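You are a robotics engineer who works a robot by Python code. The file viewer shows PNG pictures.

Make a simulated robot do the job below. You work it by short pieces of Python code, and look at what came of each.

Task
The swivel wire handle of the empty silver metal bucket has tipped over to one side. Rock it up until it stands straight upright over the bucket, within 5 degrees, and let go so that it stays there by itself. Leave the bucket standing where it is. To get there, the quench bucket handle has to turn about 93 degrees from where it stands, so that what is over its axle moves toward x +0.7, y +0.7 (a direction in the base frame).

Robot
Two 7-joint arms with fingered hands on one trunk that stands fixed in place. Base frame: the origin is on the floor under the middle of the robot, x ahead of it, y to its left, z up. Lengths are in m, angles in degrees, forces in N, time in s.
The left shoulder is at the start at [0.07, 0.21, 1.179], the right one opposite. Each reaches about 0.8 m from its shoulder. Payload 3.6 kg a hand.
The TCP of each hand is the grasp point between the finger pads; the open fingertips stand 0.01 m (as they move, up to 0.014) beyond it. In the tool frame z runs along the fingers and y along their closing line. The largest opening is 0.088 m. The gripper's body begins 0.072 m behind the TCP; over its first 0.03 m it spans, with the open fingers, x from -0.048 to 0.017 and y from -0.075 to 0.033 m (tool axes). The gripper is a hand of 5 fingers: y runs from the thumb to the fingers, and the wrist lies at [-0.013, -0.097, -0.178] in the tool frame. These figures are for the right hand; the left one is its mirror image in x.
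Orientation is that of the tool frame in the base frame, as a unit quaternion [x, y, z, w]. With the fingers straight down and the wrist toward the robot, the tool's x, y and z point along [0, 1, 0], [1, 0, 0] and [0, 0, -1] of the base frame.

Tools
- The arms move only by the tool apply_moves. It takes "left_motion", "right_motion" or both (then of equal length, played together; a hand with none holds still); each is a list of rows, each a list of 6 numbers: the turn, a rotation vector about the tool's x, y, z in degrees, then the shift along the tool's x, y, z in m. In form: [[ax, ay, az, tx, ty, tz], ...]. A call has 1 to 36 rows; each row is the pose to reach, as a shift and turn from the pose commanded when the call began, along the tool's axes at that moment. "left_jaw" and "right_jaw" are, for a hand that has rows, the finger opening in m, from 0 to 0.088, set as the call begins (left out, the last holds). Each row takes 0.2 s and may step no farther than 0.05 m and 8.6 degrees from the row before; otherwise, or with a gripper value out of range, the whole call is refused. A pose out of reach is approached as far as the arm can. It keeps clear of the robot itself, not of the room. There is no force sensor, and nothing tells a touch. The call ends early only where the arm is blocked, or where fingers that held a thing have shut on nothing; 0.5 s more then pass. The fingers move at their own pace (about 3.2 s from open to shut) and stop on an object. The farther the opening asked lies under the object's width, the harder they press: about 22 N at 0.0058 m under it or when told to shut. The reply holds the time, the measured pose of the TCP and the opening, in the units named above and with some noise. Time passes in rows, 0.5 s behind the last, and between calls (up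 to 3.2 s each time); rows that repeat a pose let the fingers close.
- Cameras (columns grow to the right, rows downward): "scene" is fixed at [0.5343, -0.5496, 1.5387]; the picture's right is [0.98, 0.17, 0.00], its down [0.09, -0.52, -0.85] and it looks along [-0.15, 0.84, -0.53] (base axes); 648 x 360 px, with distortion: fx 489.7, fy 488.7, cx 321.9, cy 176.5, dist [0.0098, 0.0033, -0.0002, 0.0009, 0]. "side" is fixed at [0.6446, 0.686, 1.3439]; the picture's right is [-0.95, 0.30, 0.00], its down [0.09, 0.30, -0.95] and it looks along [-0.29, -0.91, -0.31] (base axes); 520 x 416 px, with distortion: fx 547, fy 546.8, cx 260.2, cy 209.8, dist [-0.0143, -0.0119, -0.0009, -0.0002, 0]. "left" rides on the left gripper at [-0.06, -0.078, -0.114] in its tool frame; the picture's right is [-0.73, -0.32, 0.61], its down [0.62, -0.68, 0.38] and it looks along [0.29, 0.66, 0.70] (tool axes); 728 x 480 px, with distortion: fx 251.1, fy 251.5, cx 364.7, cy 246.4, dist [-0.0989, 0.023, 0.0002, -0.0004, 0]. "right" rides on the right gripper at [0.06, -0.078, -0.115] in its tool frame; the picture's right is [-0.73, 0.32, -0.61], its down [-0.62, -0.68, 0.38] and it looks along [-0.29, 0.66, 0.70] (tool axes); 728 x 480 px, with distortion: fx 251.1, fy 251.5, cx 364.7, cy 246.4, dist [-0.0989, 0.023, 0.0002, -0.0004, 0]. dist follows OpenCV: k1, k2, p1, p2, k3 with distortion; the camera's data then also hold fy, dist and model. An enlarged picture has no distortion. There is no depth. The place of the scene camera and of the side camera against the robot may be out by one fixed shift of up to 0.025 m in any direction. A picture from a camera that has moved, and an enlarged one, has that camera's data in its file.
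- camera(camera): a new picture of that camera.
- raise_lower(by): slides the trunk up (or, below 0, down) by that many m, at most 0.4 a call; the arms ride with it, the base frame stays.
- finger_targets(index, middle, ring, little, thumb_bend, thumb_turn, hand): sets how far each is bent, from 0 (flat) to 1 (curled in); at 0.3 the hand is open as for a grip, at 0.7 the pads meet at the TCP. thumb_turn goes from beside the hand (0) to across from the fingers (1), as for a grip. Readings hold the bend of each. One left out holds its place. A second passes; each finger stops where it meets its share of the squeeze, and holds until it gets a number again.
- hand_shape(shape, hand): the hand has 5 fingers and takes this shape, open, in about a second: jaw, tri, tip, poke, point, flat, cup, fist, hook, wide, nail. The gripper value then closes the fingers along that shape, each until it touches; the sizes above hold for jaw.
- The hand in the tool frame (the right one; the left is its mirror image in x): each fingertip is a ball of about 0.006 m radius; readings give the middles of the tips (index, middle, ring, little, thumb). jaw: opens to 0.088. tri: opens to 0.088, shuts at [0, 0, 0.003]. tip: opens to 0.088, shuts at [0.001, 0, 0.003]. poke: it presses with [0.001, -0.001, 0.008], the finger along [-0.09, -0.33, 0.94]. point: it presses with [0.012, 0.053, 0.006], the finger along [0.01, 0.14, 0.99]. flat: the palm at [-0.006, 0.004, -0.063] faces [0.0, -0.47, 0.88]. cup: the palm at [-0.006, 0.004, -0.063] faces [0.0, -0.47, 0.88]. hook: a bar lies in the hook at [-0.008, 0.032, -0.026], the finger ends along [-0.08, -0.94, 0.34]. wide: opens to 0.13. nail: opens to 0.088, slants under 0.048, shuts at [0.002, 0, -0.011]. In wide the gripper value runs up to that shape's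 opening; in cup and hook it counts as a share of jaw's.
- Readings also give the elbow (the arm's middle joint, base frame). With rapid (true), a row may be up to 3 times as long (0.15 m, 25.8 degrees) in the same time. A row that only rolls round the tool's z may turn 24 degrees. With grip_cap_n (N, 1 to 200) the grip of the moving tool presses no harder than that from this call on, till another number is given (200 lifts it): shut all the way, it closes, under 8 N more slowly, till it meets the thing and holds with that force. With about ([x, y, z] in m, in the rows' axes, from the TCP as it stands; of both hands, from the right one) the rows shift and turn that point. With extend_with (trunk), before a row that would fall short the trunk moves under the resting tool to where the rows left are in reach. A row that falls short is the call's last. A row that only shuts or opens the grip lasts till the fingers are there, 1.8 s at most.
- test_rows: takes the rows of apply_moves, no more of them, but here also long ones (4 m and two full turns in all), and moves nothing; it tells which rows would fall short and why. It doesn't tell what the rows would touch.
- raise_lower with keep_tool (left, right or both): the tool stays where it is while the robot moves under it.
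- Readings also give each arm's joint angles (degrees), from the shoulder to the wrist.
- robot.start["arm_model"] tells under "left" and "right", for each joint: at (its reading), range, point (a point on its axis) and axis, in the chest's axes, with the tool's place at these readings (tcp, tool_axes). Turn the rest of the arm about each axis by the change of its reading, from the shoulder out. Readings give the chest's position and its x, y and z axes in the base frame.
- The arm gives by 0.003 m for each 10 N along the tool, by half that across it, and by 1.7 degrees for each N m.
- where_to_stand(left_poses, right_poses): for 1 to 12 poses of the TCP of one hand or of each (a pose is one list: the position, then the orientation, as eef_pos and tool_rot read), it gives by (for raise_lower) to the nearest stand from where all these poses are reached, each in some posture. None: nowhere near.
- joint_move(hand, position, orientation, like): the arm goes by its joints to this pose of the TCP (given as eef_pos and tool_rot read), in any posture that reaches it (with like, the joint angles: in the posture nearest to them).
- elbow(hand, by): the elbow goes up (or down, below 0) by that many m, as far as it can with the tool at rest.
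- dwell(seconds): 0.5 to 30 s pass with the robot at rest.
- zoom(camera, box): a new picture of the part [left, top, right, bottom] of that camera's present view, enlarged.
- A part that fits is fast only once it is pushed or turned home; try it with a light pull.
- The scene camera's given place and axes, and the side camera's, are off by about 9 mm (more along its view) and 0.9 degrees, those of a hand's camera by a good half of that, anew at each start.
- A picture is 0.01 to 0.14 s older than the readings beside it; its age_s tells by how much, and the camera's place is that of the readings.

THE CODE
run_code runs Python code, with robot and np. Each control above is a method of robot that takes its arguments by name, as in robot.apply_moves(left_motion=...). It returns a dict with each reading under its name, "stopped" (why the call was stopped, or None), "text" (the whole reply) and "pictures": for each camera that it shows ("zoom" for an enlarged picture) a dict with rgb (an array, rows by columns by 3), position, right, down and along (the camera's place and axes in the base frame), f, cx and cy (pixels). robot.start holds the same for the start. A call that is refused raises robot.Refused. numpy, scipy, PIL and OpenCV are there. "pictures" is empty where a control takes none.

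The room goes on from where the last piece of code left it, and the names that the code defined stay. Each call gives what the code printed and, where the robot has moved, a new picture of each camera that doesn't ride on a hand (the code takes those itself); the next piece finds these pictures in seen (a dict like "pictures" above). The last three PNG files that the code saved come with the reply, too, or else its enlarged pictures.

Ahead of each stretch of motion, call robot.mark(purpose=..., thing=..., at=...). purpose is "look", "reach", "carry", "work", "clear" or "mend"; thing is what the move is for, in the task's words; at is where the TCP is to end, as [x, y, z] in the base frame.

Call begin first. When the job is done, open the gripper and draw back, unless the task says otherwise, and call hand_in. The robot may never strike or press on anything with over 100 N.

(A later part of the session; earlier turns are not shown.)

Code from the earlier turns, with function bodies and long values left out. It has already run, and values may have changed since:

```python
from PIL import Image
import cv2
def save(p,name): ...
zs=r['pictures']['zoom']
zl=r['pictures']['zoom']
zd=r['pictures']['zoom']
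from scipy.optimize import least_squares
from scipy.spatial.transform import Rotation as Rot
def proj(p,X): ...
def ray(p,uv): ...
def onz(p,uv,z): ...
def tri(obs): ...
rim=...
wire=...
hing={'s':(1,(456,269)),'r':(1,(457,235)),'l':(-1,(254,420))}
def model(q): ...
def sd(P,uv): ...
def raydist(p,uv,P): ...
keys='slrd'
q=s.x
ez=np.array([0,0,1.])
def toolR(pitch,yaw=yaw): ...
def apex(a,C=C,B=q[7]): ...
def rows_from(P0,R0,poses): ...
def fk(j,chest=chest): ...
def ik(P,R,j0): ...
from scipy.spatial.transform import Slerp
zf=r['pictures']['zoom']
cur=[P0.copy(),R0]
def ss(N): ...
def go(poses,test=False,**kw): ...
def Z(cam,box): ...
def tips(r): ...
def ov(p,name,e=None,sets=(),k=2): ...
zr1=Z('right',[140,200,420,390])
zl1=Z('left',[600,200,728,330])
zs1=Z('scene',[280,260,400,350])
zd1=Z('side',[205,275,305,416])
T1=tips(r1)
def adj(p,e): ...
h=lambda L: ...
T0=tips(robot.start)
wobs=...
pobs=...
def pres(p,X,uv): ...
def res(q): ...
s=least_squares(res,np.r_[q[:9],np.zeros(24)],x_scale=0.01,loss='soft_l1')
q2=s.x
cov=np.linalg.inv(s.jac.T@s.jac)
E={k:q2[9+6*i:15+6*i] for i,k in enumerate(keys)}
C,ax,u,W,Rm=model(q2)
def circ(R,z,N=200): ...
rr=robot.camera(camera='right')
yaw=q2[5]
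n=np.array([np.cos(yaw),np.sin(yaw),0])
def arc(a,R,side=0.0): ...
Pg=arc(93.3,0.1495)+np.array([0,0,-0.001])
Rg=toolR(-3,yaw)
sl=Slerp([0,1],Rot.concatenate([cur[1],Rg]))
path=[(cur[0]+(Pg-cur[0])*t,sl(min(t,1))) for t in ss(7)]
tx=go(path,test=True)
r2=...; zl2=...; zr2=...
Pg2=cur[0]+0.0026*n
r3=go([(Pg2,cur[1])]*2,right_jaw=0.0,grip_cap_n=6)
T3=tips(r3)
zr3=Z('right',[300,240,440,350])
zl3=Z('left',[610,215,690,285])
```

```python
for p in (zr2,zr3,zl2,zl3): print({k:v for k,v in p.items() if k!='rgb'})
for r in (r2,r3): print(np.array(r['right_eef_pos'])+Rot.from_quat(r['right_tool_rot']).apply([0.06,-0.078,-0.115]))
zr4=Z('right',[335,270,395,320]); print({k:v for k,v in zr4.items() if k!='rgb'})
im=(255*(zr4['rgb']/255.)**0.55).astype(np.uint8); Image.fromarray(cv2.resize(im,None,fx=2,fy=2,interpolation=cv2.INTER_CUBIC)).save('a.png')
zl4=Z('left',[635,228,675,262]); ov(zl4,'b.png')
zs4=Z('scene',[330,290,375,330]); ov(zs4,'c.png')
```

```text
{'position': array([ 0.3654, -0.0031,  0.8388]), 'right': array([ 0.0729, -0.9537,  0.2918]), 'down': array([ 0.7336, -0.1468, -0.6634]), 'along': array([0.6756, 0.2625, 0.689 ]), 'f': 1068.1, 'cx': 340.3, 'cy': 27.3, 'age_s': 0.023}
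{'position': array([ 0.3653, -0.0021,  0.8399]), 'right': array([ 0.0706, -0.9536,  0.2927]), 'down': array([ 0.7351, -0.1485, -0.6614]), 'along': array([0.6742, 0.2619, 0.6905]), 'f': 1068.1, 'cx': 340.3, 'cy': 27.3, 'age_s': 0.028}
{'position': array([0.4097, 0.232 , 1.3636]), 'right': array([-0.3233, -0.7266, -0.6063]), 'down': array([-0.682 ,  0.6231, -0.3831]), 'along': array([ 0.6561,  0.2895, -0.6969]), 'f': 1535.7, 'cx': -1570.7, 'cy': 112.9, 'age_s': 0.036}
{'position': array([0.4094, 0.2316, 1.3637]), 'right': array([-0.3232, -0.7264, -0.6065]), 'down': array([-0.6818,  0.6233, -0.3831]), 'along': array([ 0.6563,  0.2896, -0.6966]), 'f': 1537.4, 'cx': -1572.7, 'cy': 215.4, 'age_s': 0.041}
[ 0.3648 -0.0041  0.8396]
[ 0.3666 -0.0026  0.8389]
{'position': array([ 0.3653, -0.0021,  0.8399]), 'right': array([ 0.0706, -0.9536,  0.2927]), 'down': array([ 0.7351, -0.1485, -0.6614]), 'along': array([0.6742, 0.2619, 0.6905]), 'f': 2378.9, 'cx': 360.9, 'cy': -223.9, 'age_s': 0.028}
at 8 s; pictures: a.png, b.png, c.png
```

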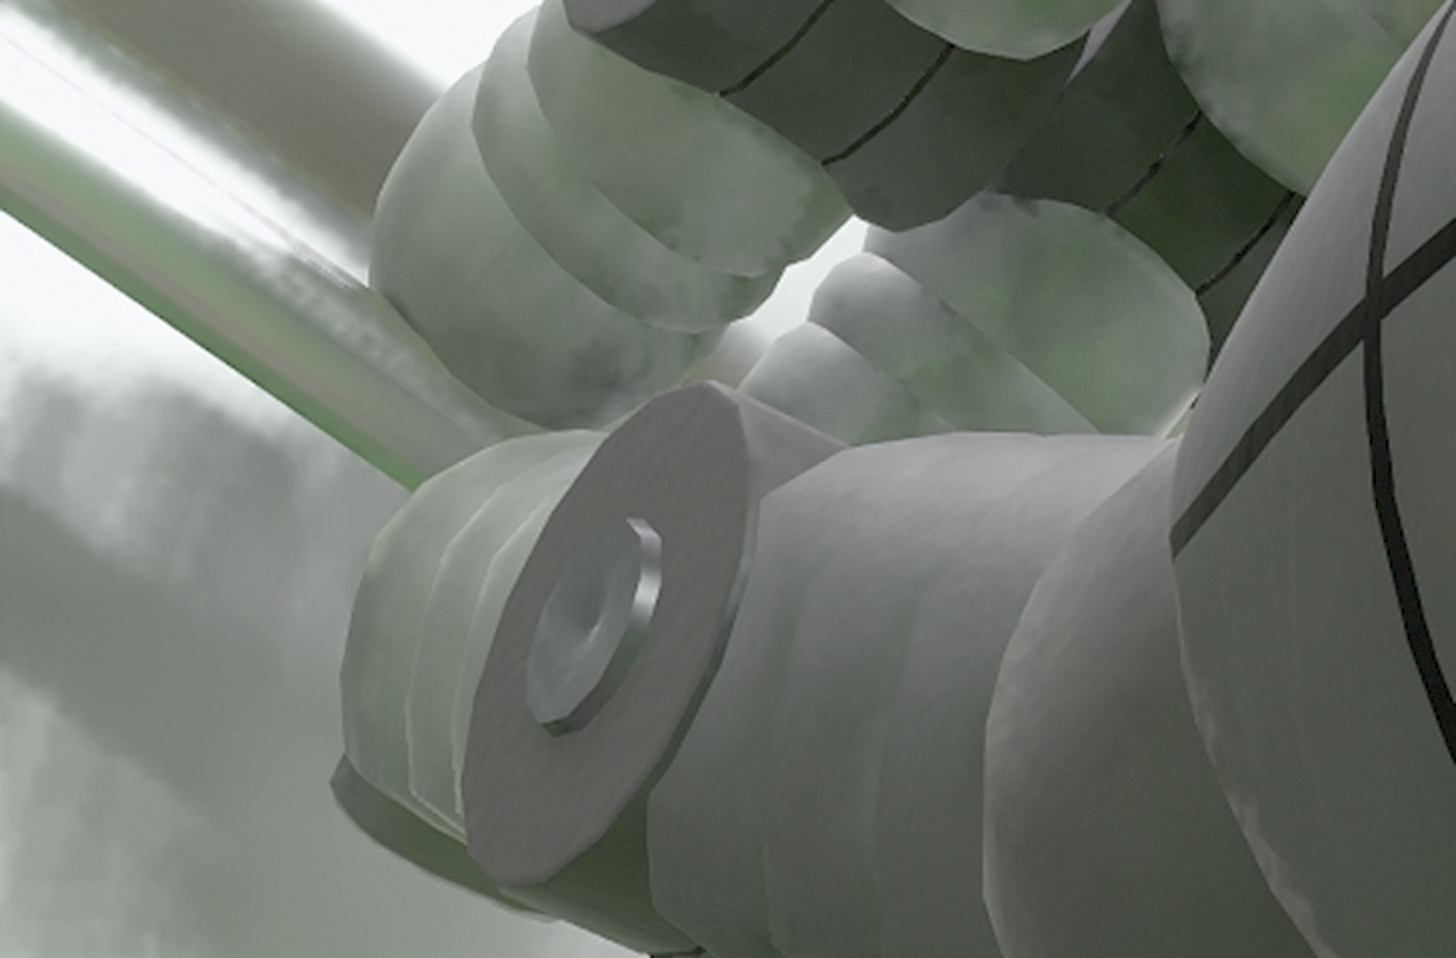

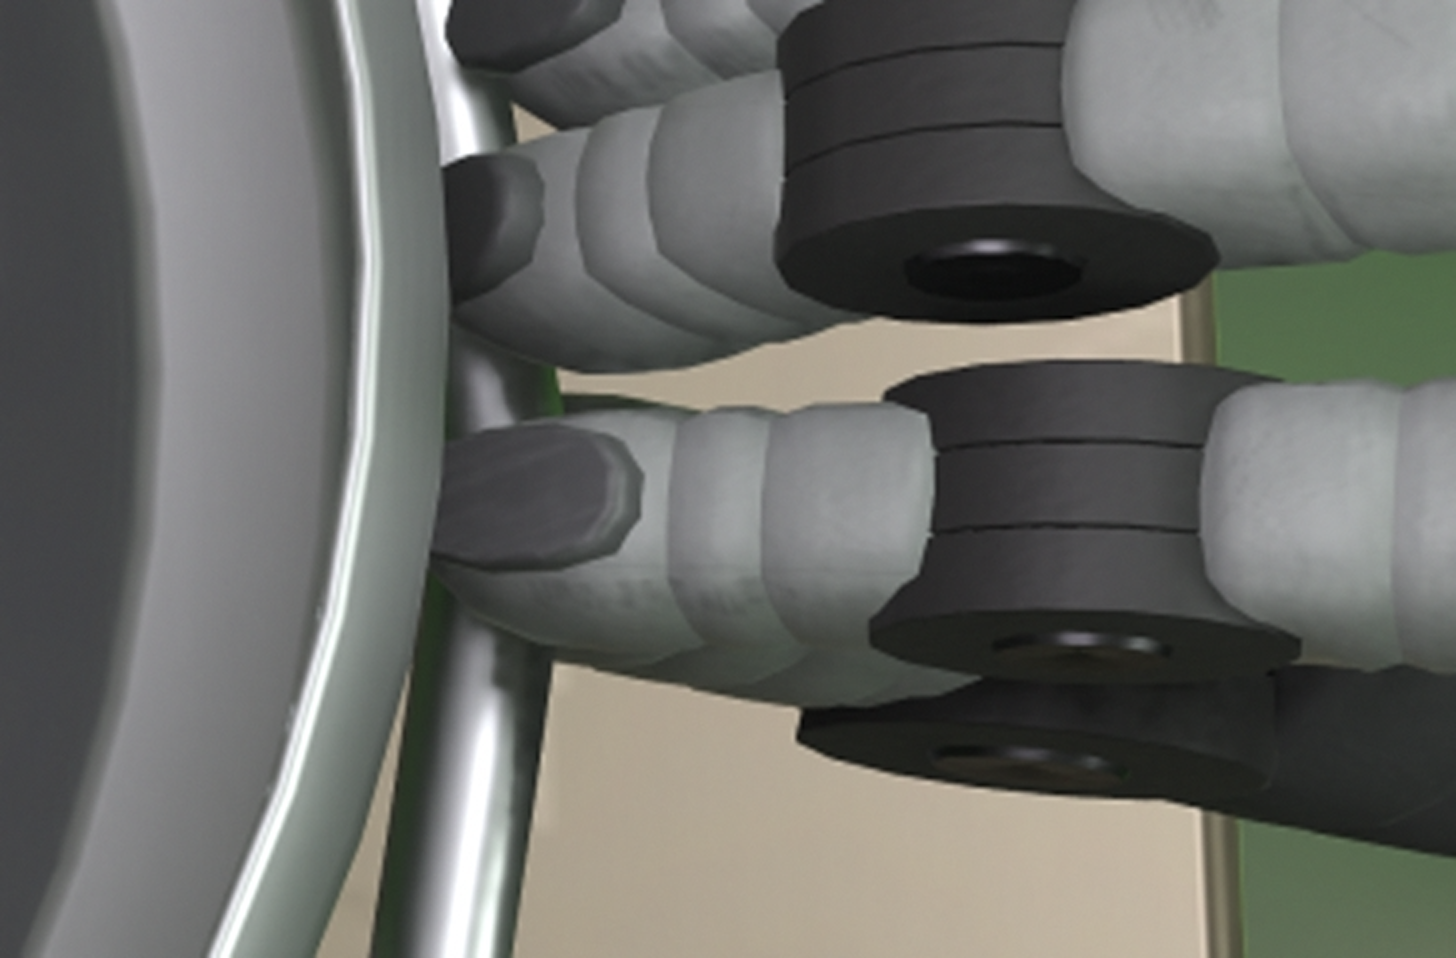

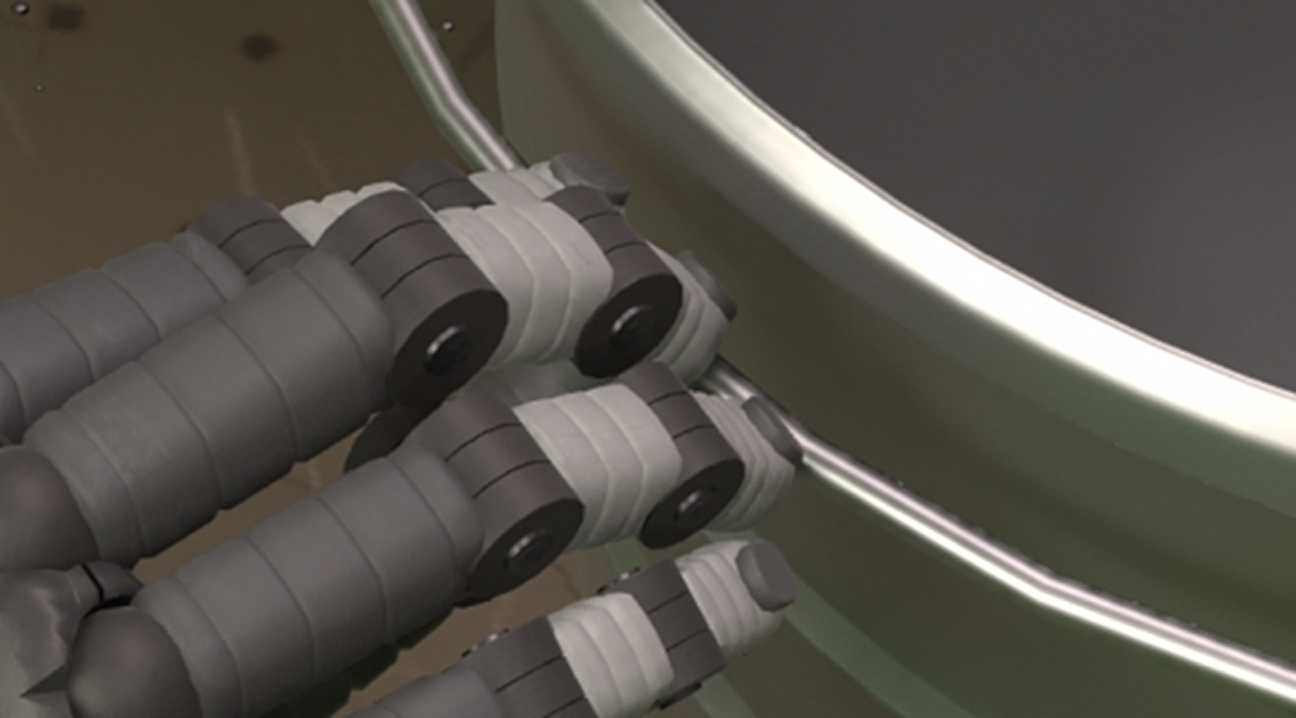

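```python
d=cur[0]-C; Rc=np.hypot(d@n,d@ez); a0=np.degrees(np.arctan2(-d@n,d@ez)); print(Rc,a0,d@ax)
def pose(a):
    R=np.interp(-a,[-a0,-78,-62],[Rc,Rc,Rc-0.0025])
    pitch=np.interp(-a,[-a0,-72,0],[-3,-3+a0-72,75])
    return arc(a,R),toolR(pitch,yaw)
full=[pose(a0*(1-t)) for t in ss(30)]
print(go(full,test=True))
path=[pose(a0+(62-a0)*t) for t in ss(12)]
tx=go(path,test=True); print(tx)
if 'every row is in reach' in tx:
    robot.mark(purpose='work',thing='wire handle of the bucket',at=[float(v) for v in pose(0)[0]])
    r4=go(path)
    T4=tips(r4)
    def wireat(a,q=q2):
        qq=q.copy(); qq[8]=np.radians(a); return model(qq)[3]
    zr5=Z('right',[300,240,440,350]); zl5=Z('left',[440,150,728,350]); zs5=Z('scene',[300,190,520,350])
    ov(zr5,'a.png',E['r'],[(wireat(62)[::4],(255,0,0),1),(T4,(0,255,0),3)])
    ov(zl5,'b.png',E['l'],[(wireat(62)[::4],(255,0,0),1),(T4,(0,255,0),3),(Rm[::4],(0,255,255),1)])
    ov(zs5,'c.png',E['s'],[(wireat(62)[::4],(255,0,0),1),(T4,(0,255,0),3),(Rm[::4],(0,255,255),1)])
```

```text
0.14696635912964967 93.7475629592842 7.578327420857203e-19
every row is in reach
right fingertips at the last pose, as now bent (base frame): [[0.592, 0.146, 1.074], [0.602, 0.136, 1.075], [0.608, 0.123, 1.076], [0.616, 0.112, 1.087], [0.587, 0.134, 1.073]]
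every row is in reach
right fingertips at the last pose, as now bent (base frame): [[0.502, 0.056, 1.003], [0.511, 0.045, 1.003], [0.518, 0.033, 1.001], [0.521, 0.017, 1.006], [0.5, 0.047, 0.993]]
stopped None t 11.2 pos [0.5006, 0.0465, 1.0011] err [-0.0017 -0.0024  0.0016] [ 0.1203 -0.168  -0.0282] gap 0.0 [54.4, 39.5, -85.9, 116.8, -57.9, -35.7, 112.9] [0.0033, 0.0007, 1.1789]
[[0.0042, 0.0044, 0.0039], [-0.0099, 0.0044, 0.0027], [-0.0233, -0.0019, -0.0002], [-0.036, 0.0008, -0.0099], [-0.0014, -0.0062, 0.0016]]
at 11 s; pictures: scene, side, a.png, b.png, c.png
```

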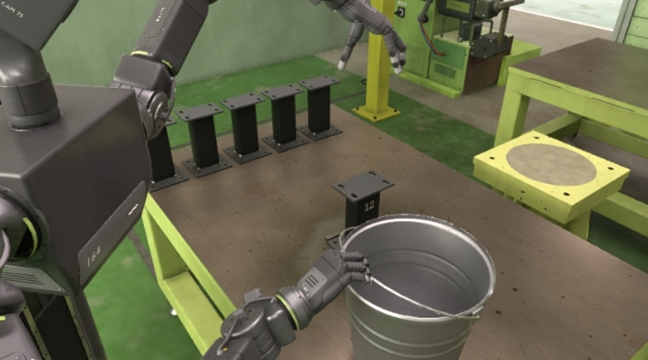

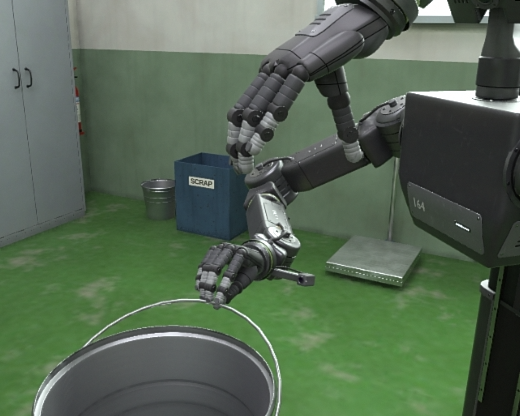

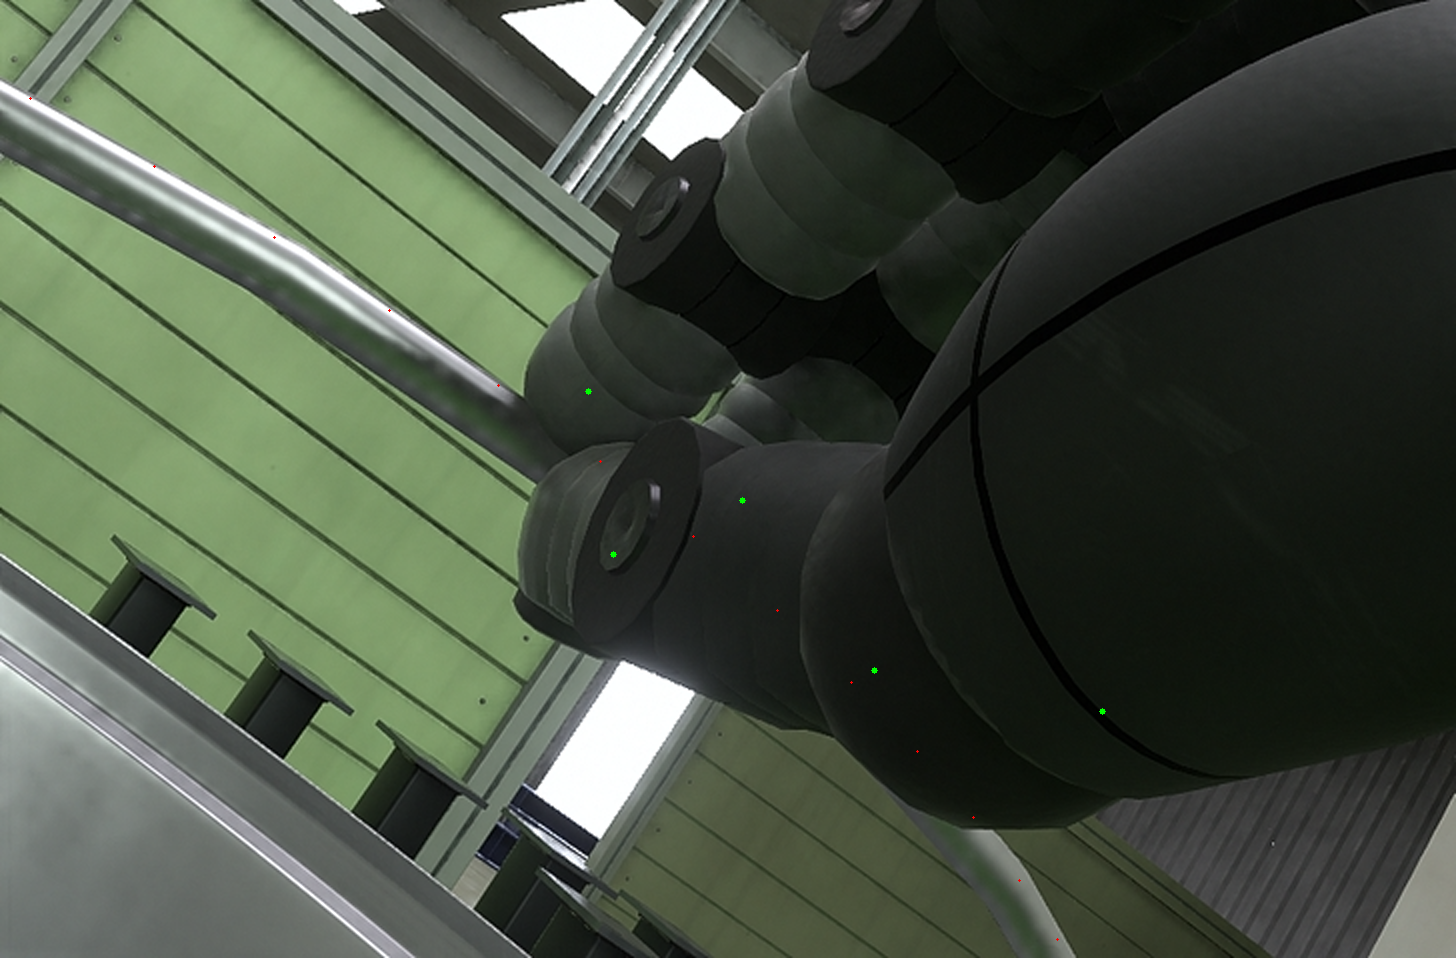

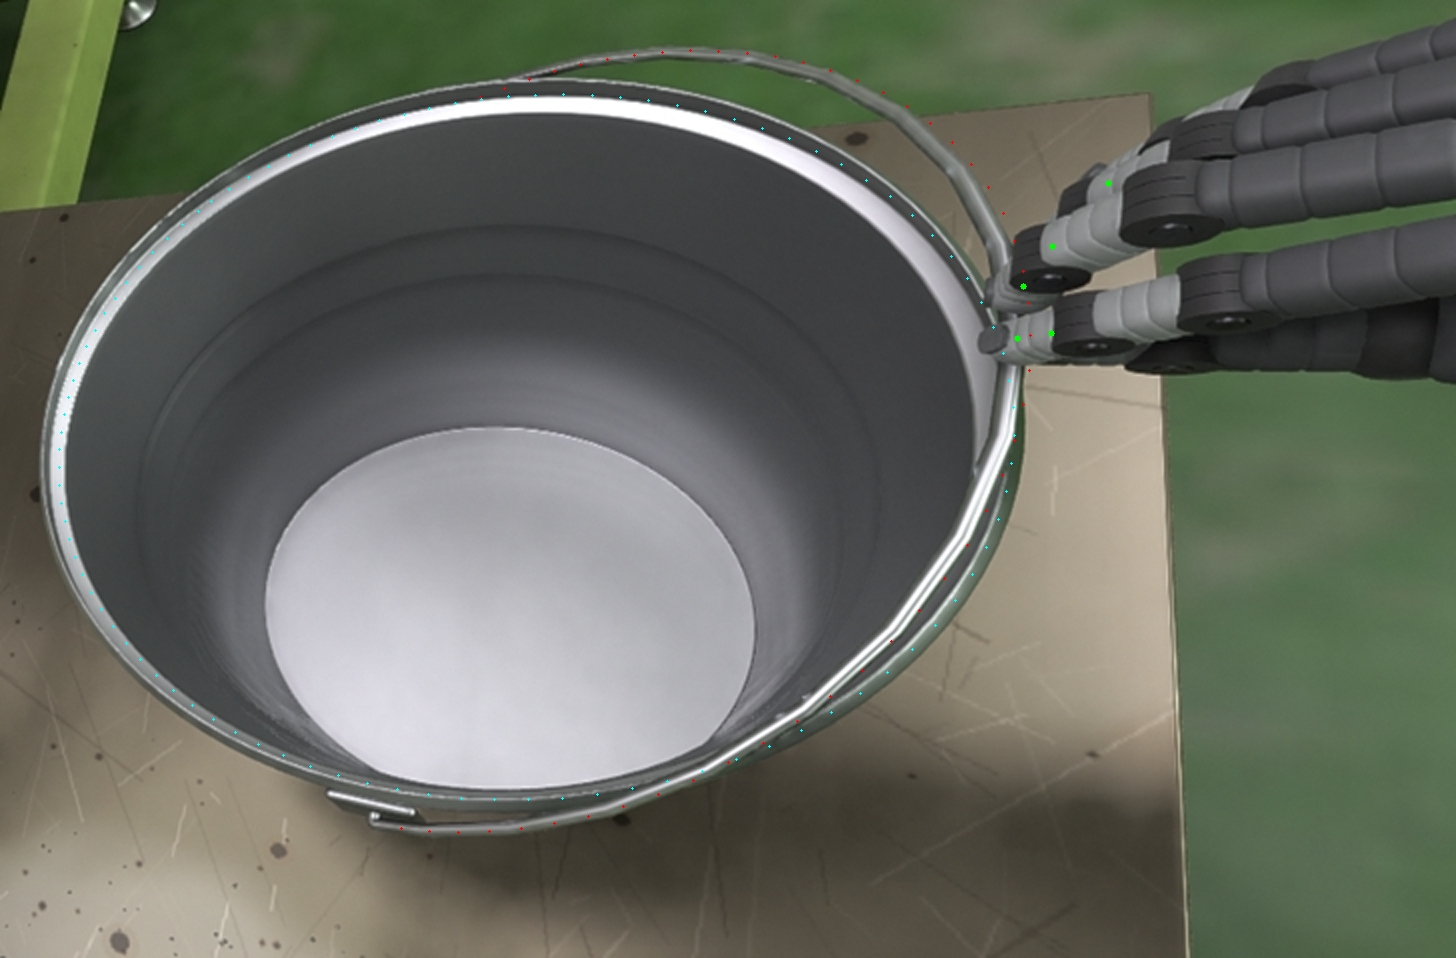

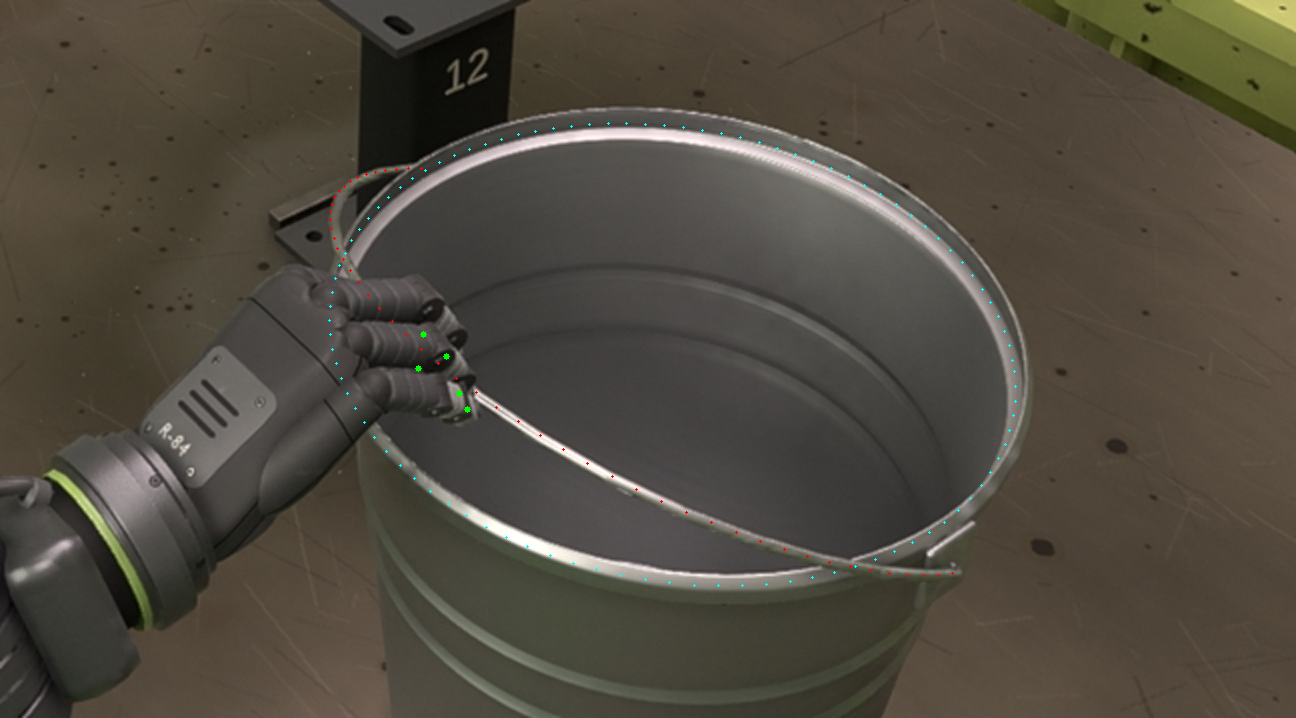

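```python
zs6=Z('scene',[310,190,520,360]); zd6=Z('side',[20,290,300,416]); zl6=Z('left',[420,150,690,345])
def g(p): return cv2.cvtColor(p['rgb'],cv2.COLOR_RGB2GRAY)
def ana(a,b,name): Image.fromarray(cv2.resize(np.dstack([g(a),g(b),g(b)]),None,fx=2,fy=2,interpolation=cv2.INTER_CUBIC)).save(name)
ana(zs,zs6,'a.png'); ana(zd,zd6,'b.png'); ana(zl,zl6,'c.png')
```

```text
at 11 s; pictures: a.png, b.png, c.png
```

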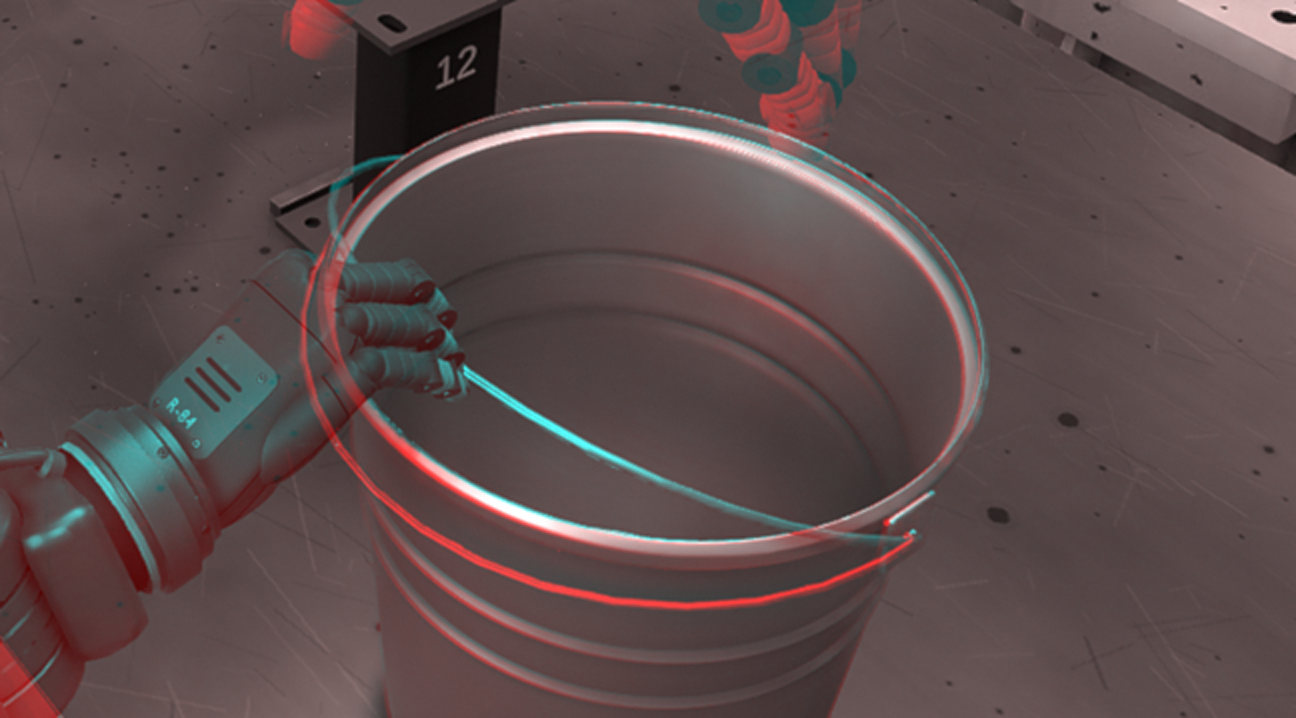

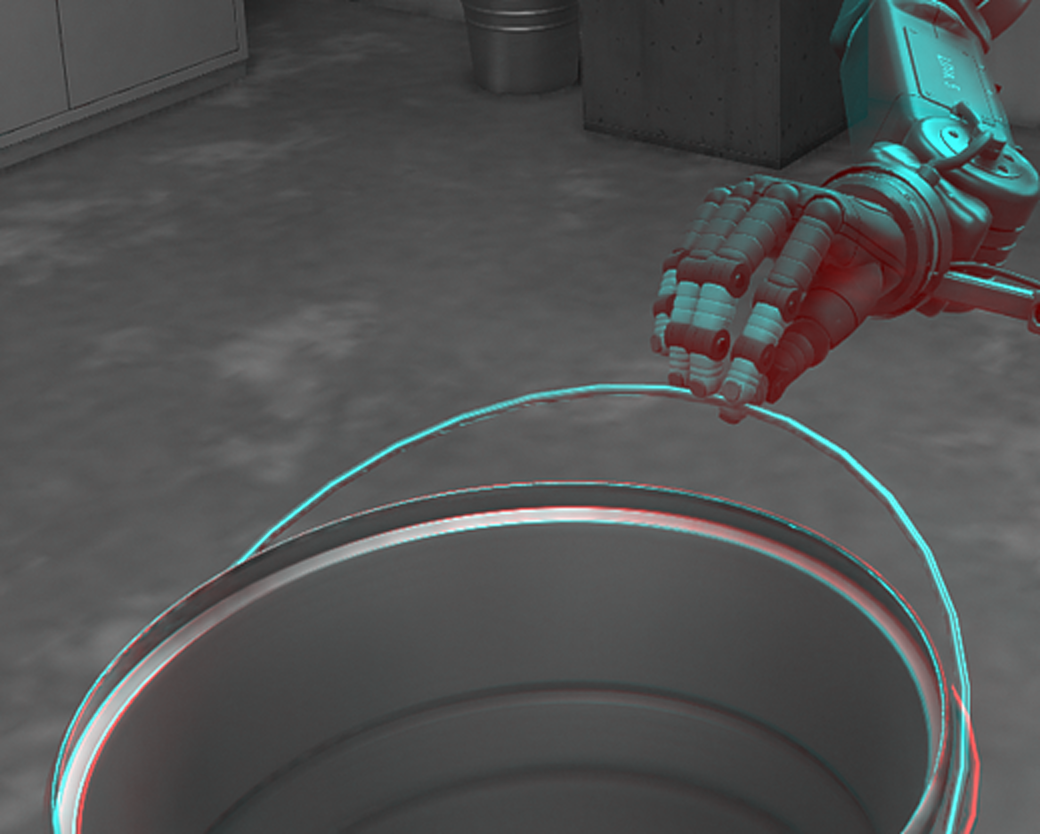

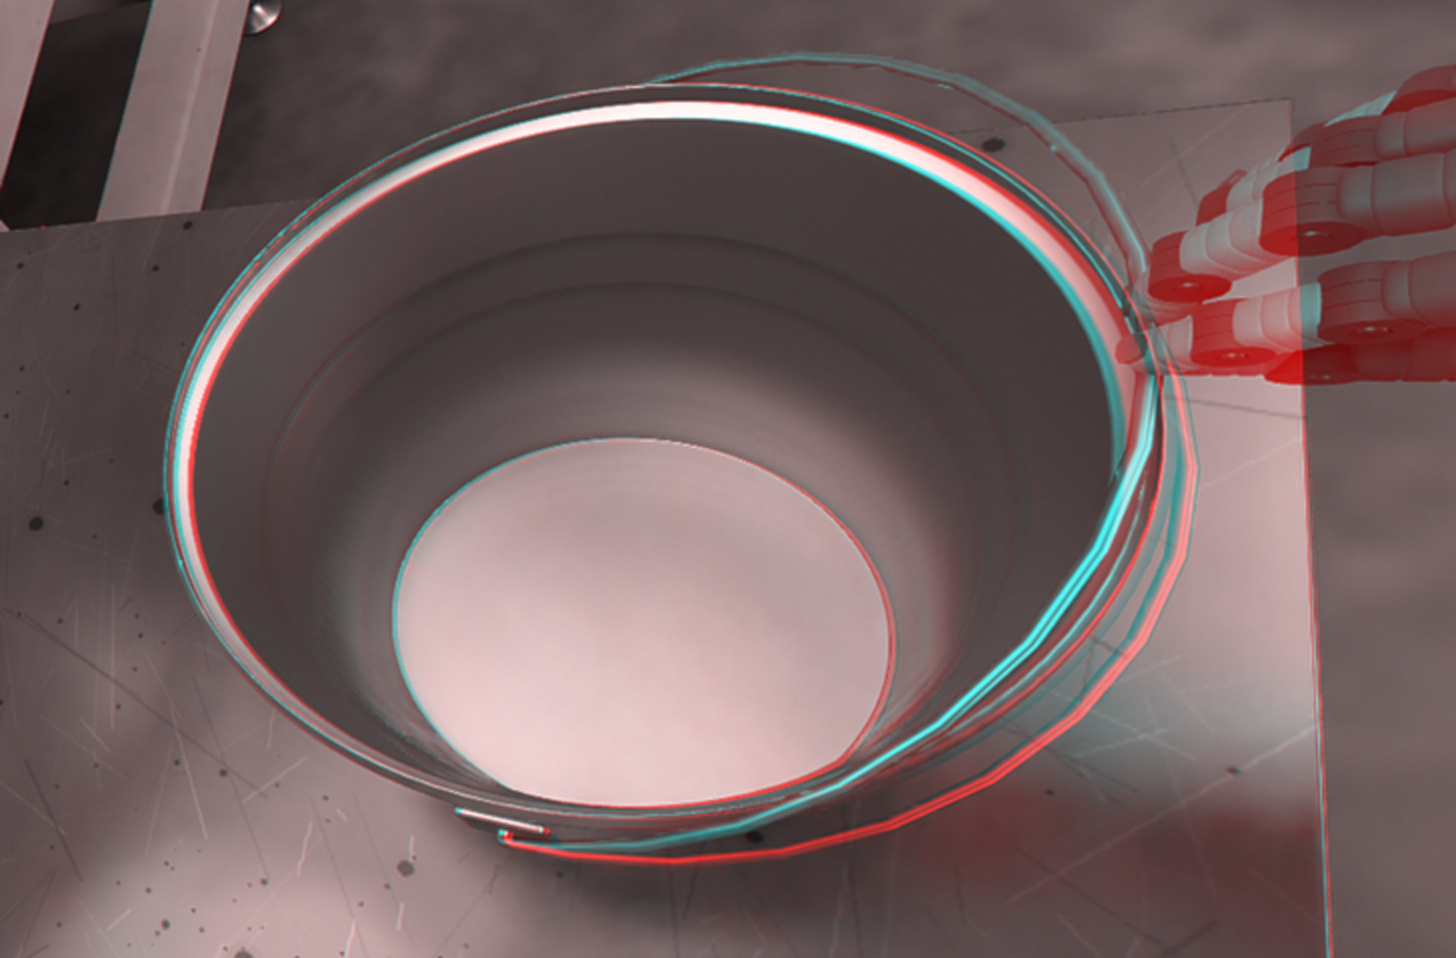

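```python
C2=C+0.002*n; wt=np.array([0,-0.001,0.0045]); p62=np.interp(-62,[-a0,-72,0],[-3,-3+a0-72,75])
def pose2(a):
    R=toolR(np.interp(-a,[-62,0],[p62,78]),yaw); ar=np.radians(a)
    return C2+0.145*(np.cos(ar)*ez-np.sin(ar)*n)-R.apply(wt),R
off0=cur[0]-pose2(62)[0]; off1=0.001*n-0.0015*ez; print(off0)
path=[]
for t in ss(20):
    P,R=pose2(62*(1-t)); path.append((P+off0*(1-t)+off1*t,R))
tx=go(path,test=True); print(tx)
if 'every row is in reach' in tx:
    robot.mark(purpose='work',thing='wire handle of the bucket',at=[float(v) for v in path[-1][0]])
    r5=go(path); T5=tips(r5)
    q3=q2.copy(); q3[:2]=C2[:2]; Rm=model(q3)[4]
    zd7=Z('side',[20,220,300,416]); zl7=Z('left',[420,130,690,345]); zs7=Z('scene',[310,160,520,350])
    for p,k,nm in((zd7,'d','a'),(zl7,'l','b'),(zs7,'s','c')):
        ov(p,nm+'.png',E[k],[(wireat(0,q3)[::4],(255,0,0),1),(wireat(5,q3)[::4],(255,255,0),1),(wireat(-5,q3)[::4],(255,255,0),1),(T5,(0,255,0),3),(Rm[::4],(0,255,255),1)])
```

```text
[ 0.0014  0.0014 -0.0032]
every row is in reach
right fingertips at the last pose, as now bent (base frame): [[0.594, 0.147, 1.077], [0.604, 0.137, 1.078], [0.608, 0.123, 1.08], [0.618, 0.114, 1.09], [0.59, 0.136, 1.077]]
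stopped None t 15.6 pos [0.5931, 0.1401, 1.0835] err [-0.0015 -0.0012  0.0037] [ 0.251  -0.1113  0.0539] gap 0.0 [114.7, 4.3, -114.9, 77.0, 92.2, -30.6, 36.6] [0.003, 0.0014, 1.1797]
[[0.0046, 0.0048, 0.0039], [-0.0089, 0.0046, 0.0038], [-0.0233, -0.0019, -0.0002], [-0.036, 0.0008, -0.0099], [-0.001, -0.0049, 0.0022]]
at 16 s; pictures: scene, side, a.png, b.png, c.png
```

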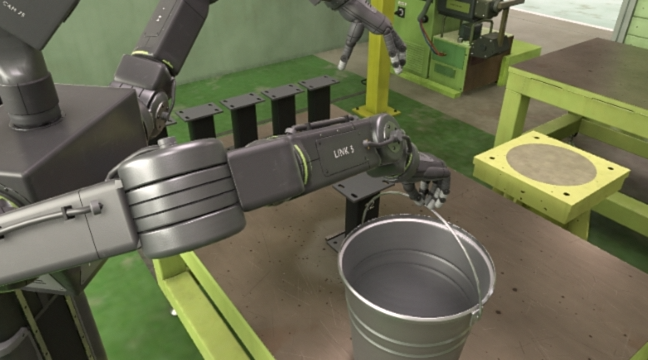

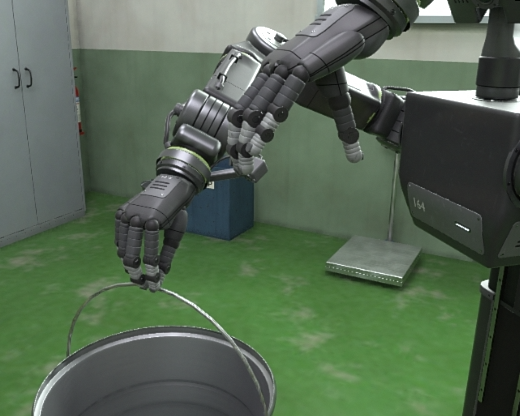

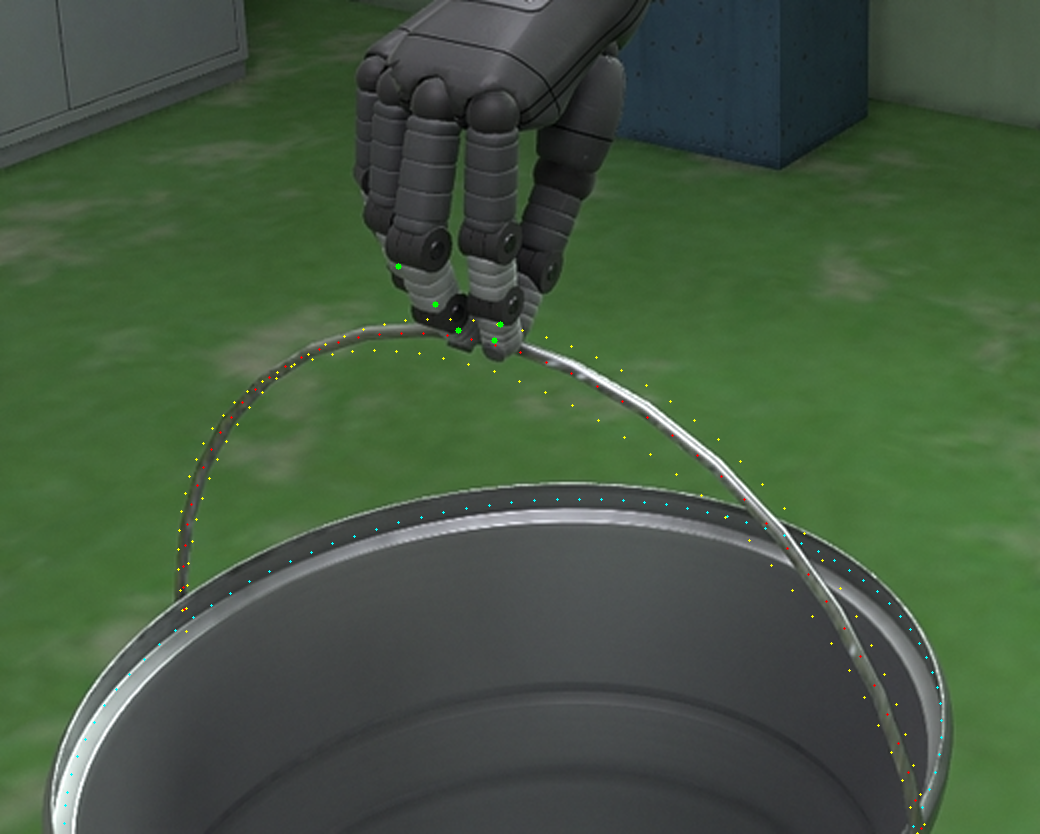

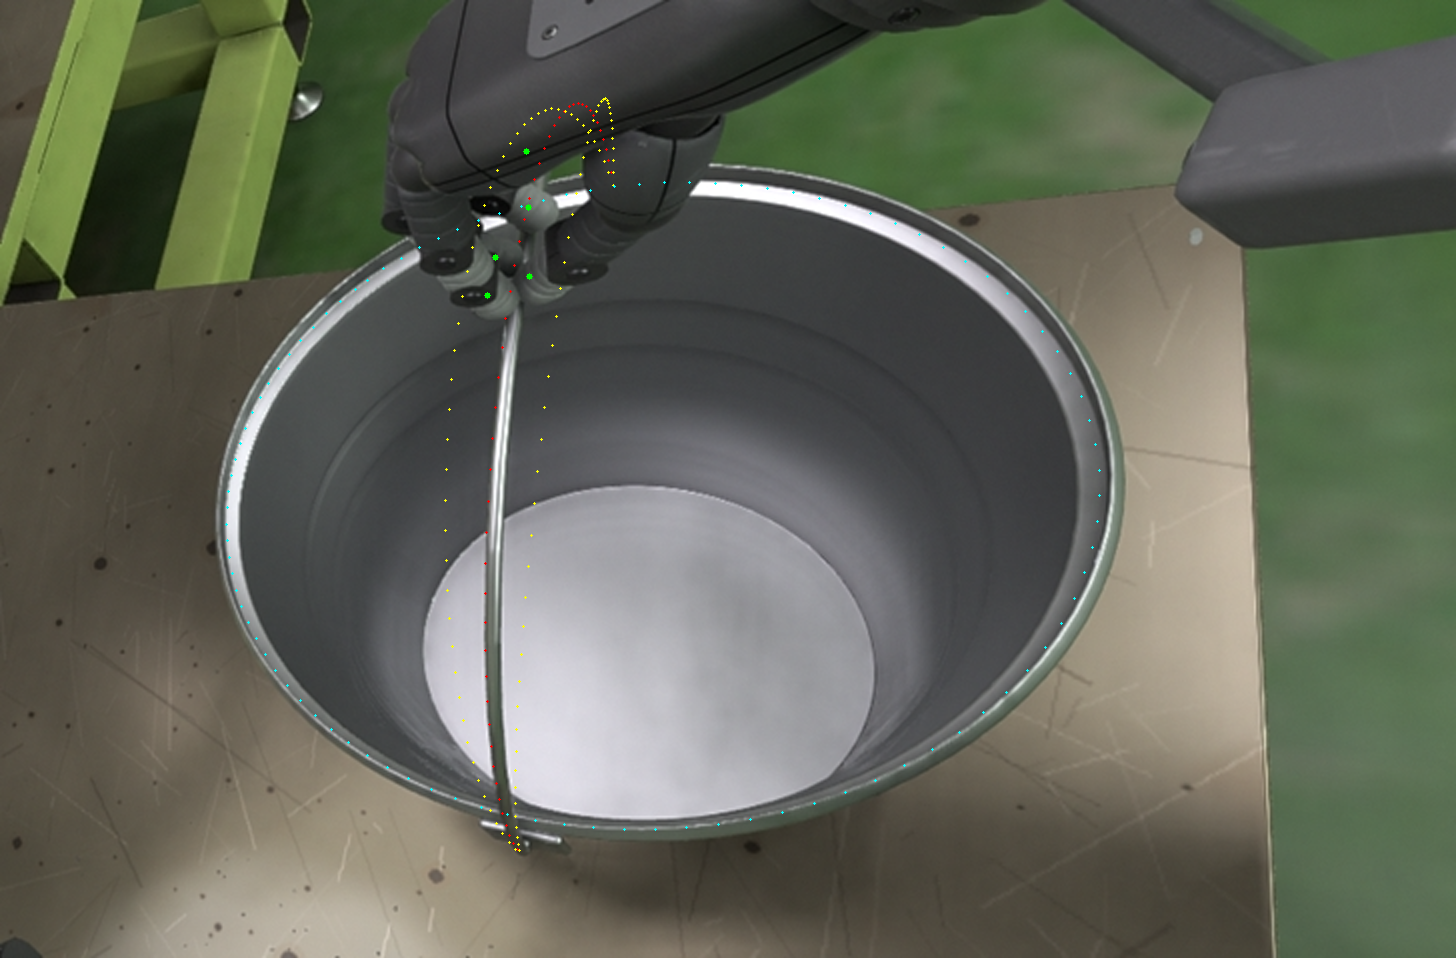

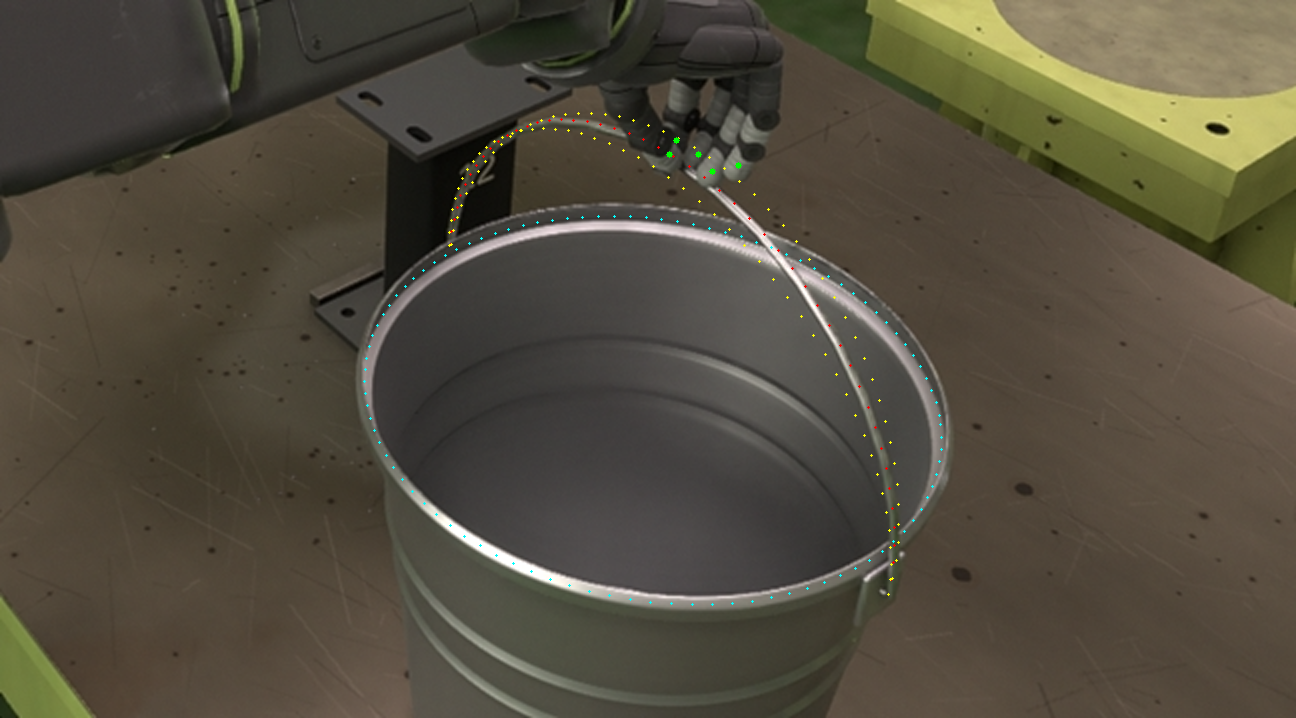

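```python
Pend=cur[0]+0.12*ez-0.05*n+0.04*ax
robot.mark(purpose='clear',thing='wire handle of the bucket',at=[float(v) for v in Pend])
r6=go([(cur[0]+dz*ez,cur[1]) for dz in (0.0,0.001,0.002)],right_jaw=0.03); T6=tips(r6)
def show():
    global zd7,zl7,zs7
    zd7=Z('side',[20,220,300,416]); zl7=Z('left',[420,130,690,345]); zs7=Z('scene',[310,160,520,350])
    for p,k,nm in((zd7,'d','a'),(zl7,'l','b'),(zs7,'s','c')):
        ov(p,nm+'.png',E[k],[(wireat(0,q3)[::4],(255,0,0),1),(wireat(5,q3)[::4],(255,255,0),1),(wireat(-5,q3)[::4],(255,255,0),1),(Rm[::4],(0,255,255),1)])
show()
```

```text
stopped None t 17.9 pos [0.5957, 0.1396, 1.0818] err [ 0.0011 -0.0017 -0.    ] [ 0.1022 -0.1731  0.0383] gap 0.0304 [114.5, 4.3, -114.8, 76.8, 92.1, -30.7, 36.5] [0.0033, 0.0017, 1.1797]
[[0.0048, 0.0213, 0.0028], [-0.009, 0.0214, 0.0032], [-0.0223, 0.0214, 0.0011], [-0.0357, 0.0227, -0.0098], [-0.0002, -0.0214, 0.0033]]
at 18 s; pictures: scene, side, a.png, b.png, c.png
```

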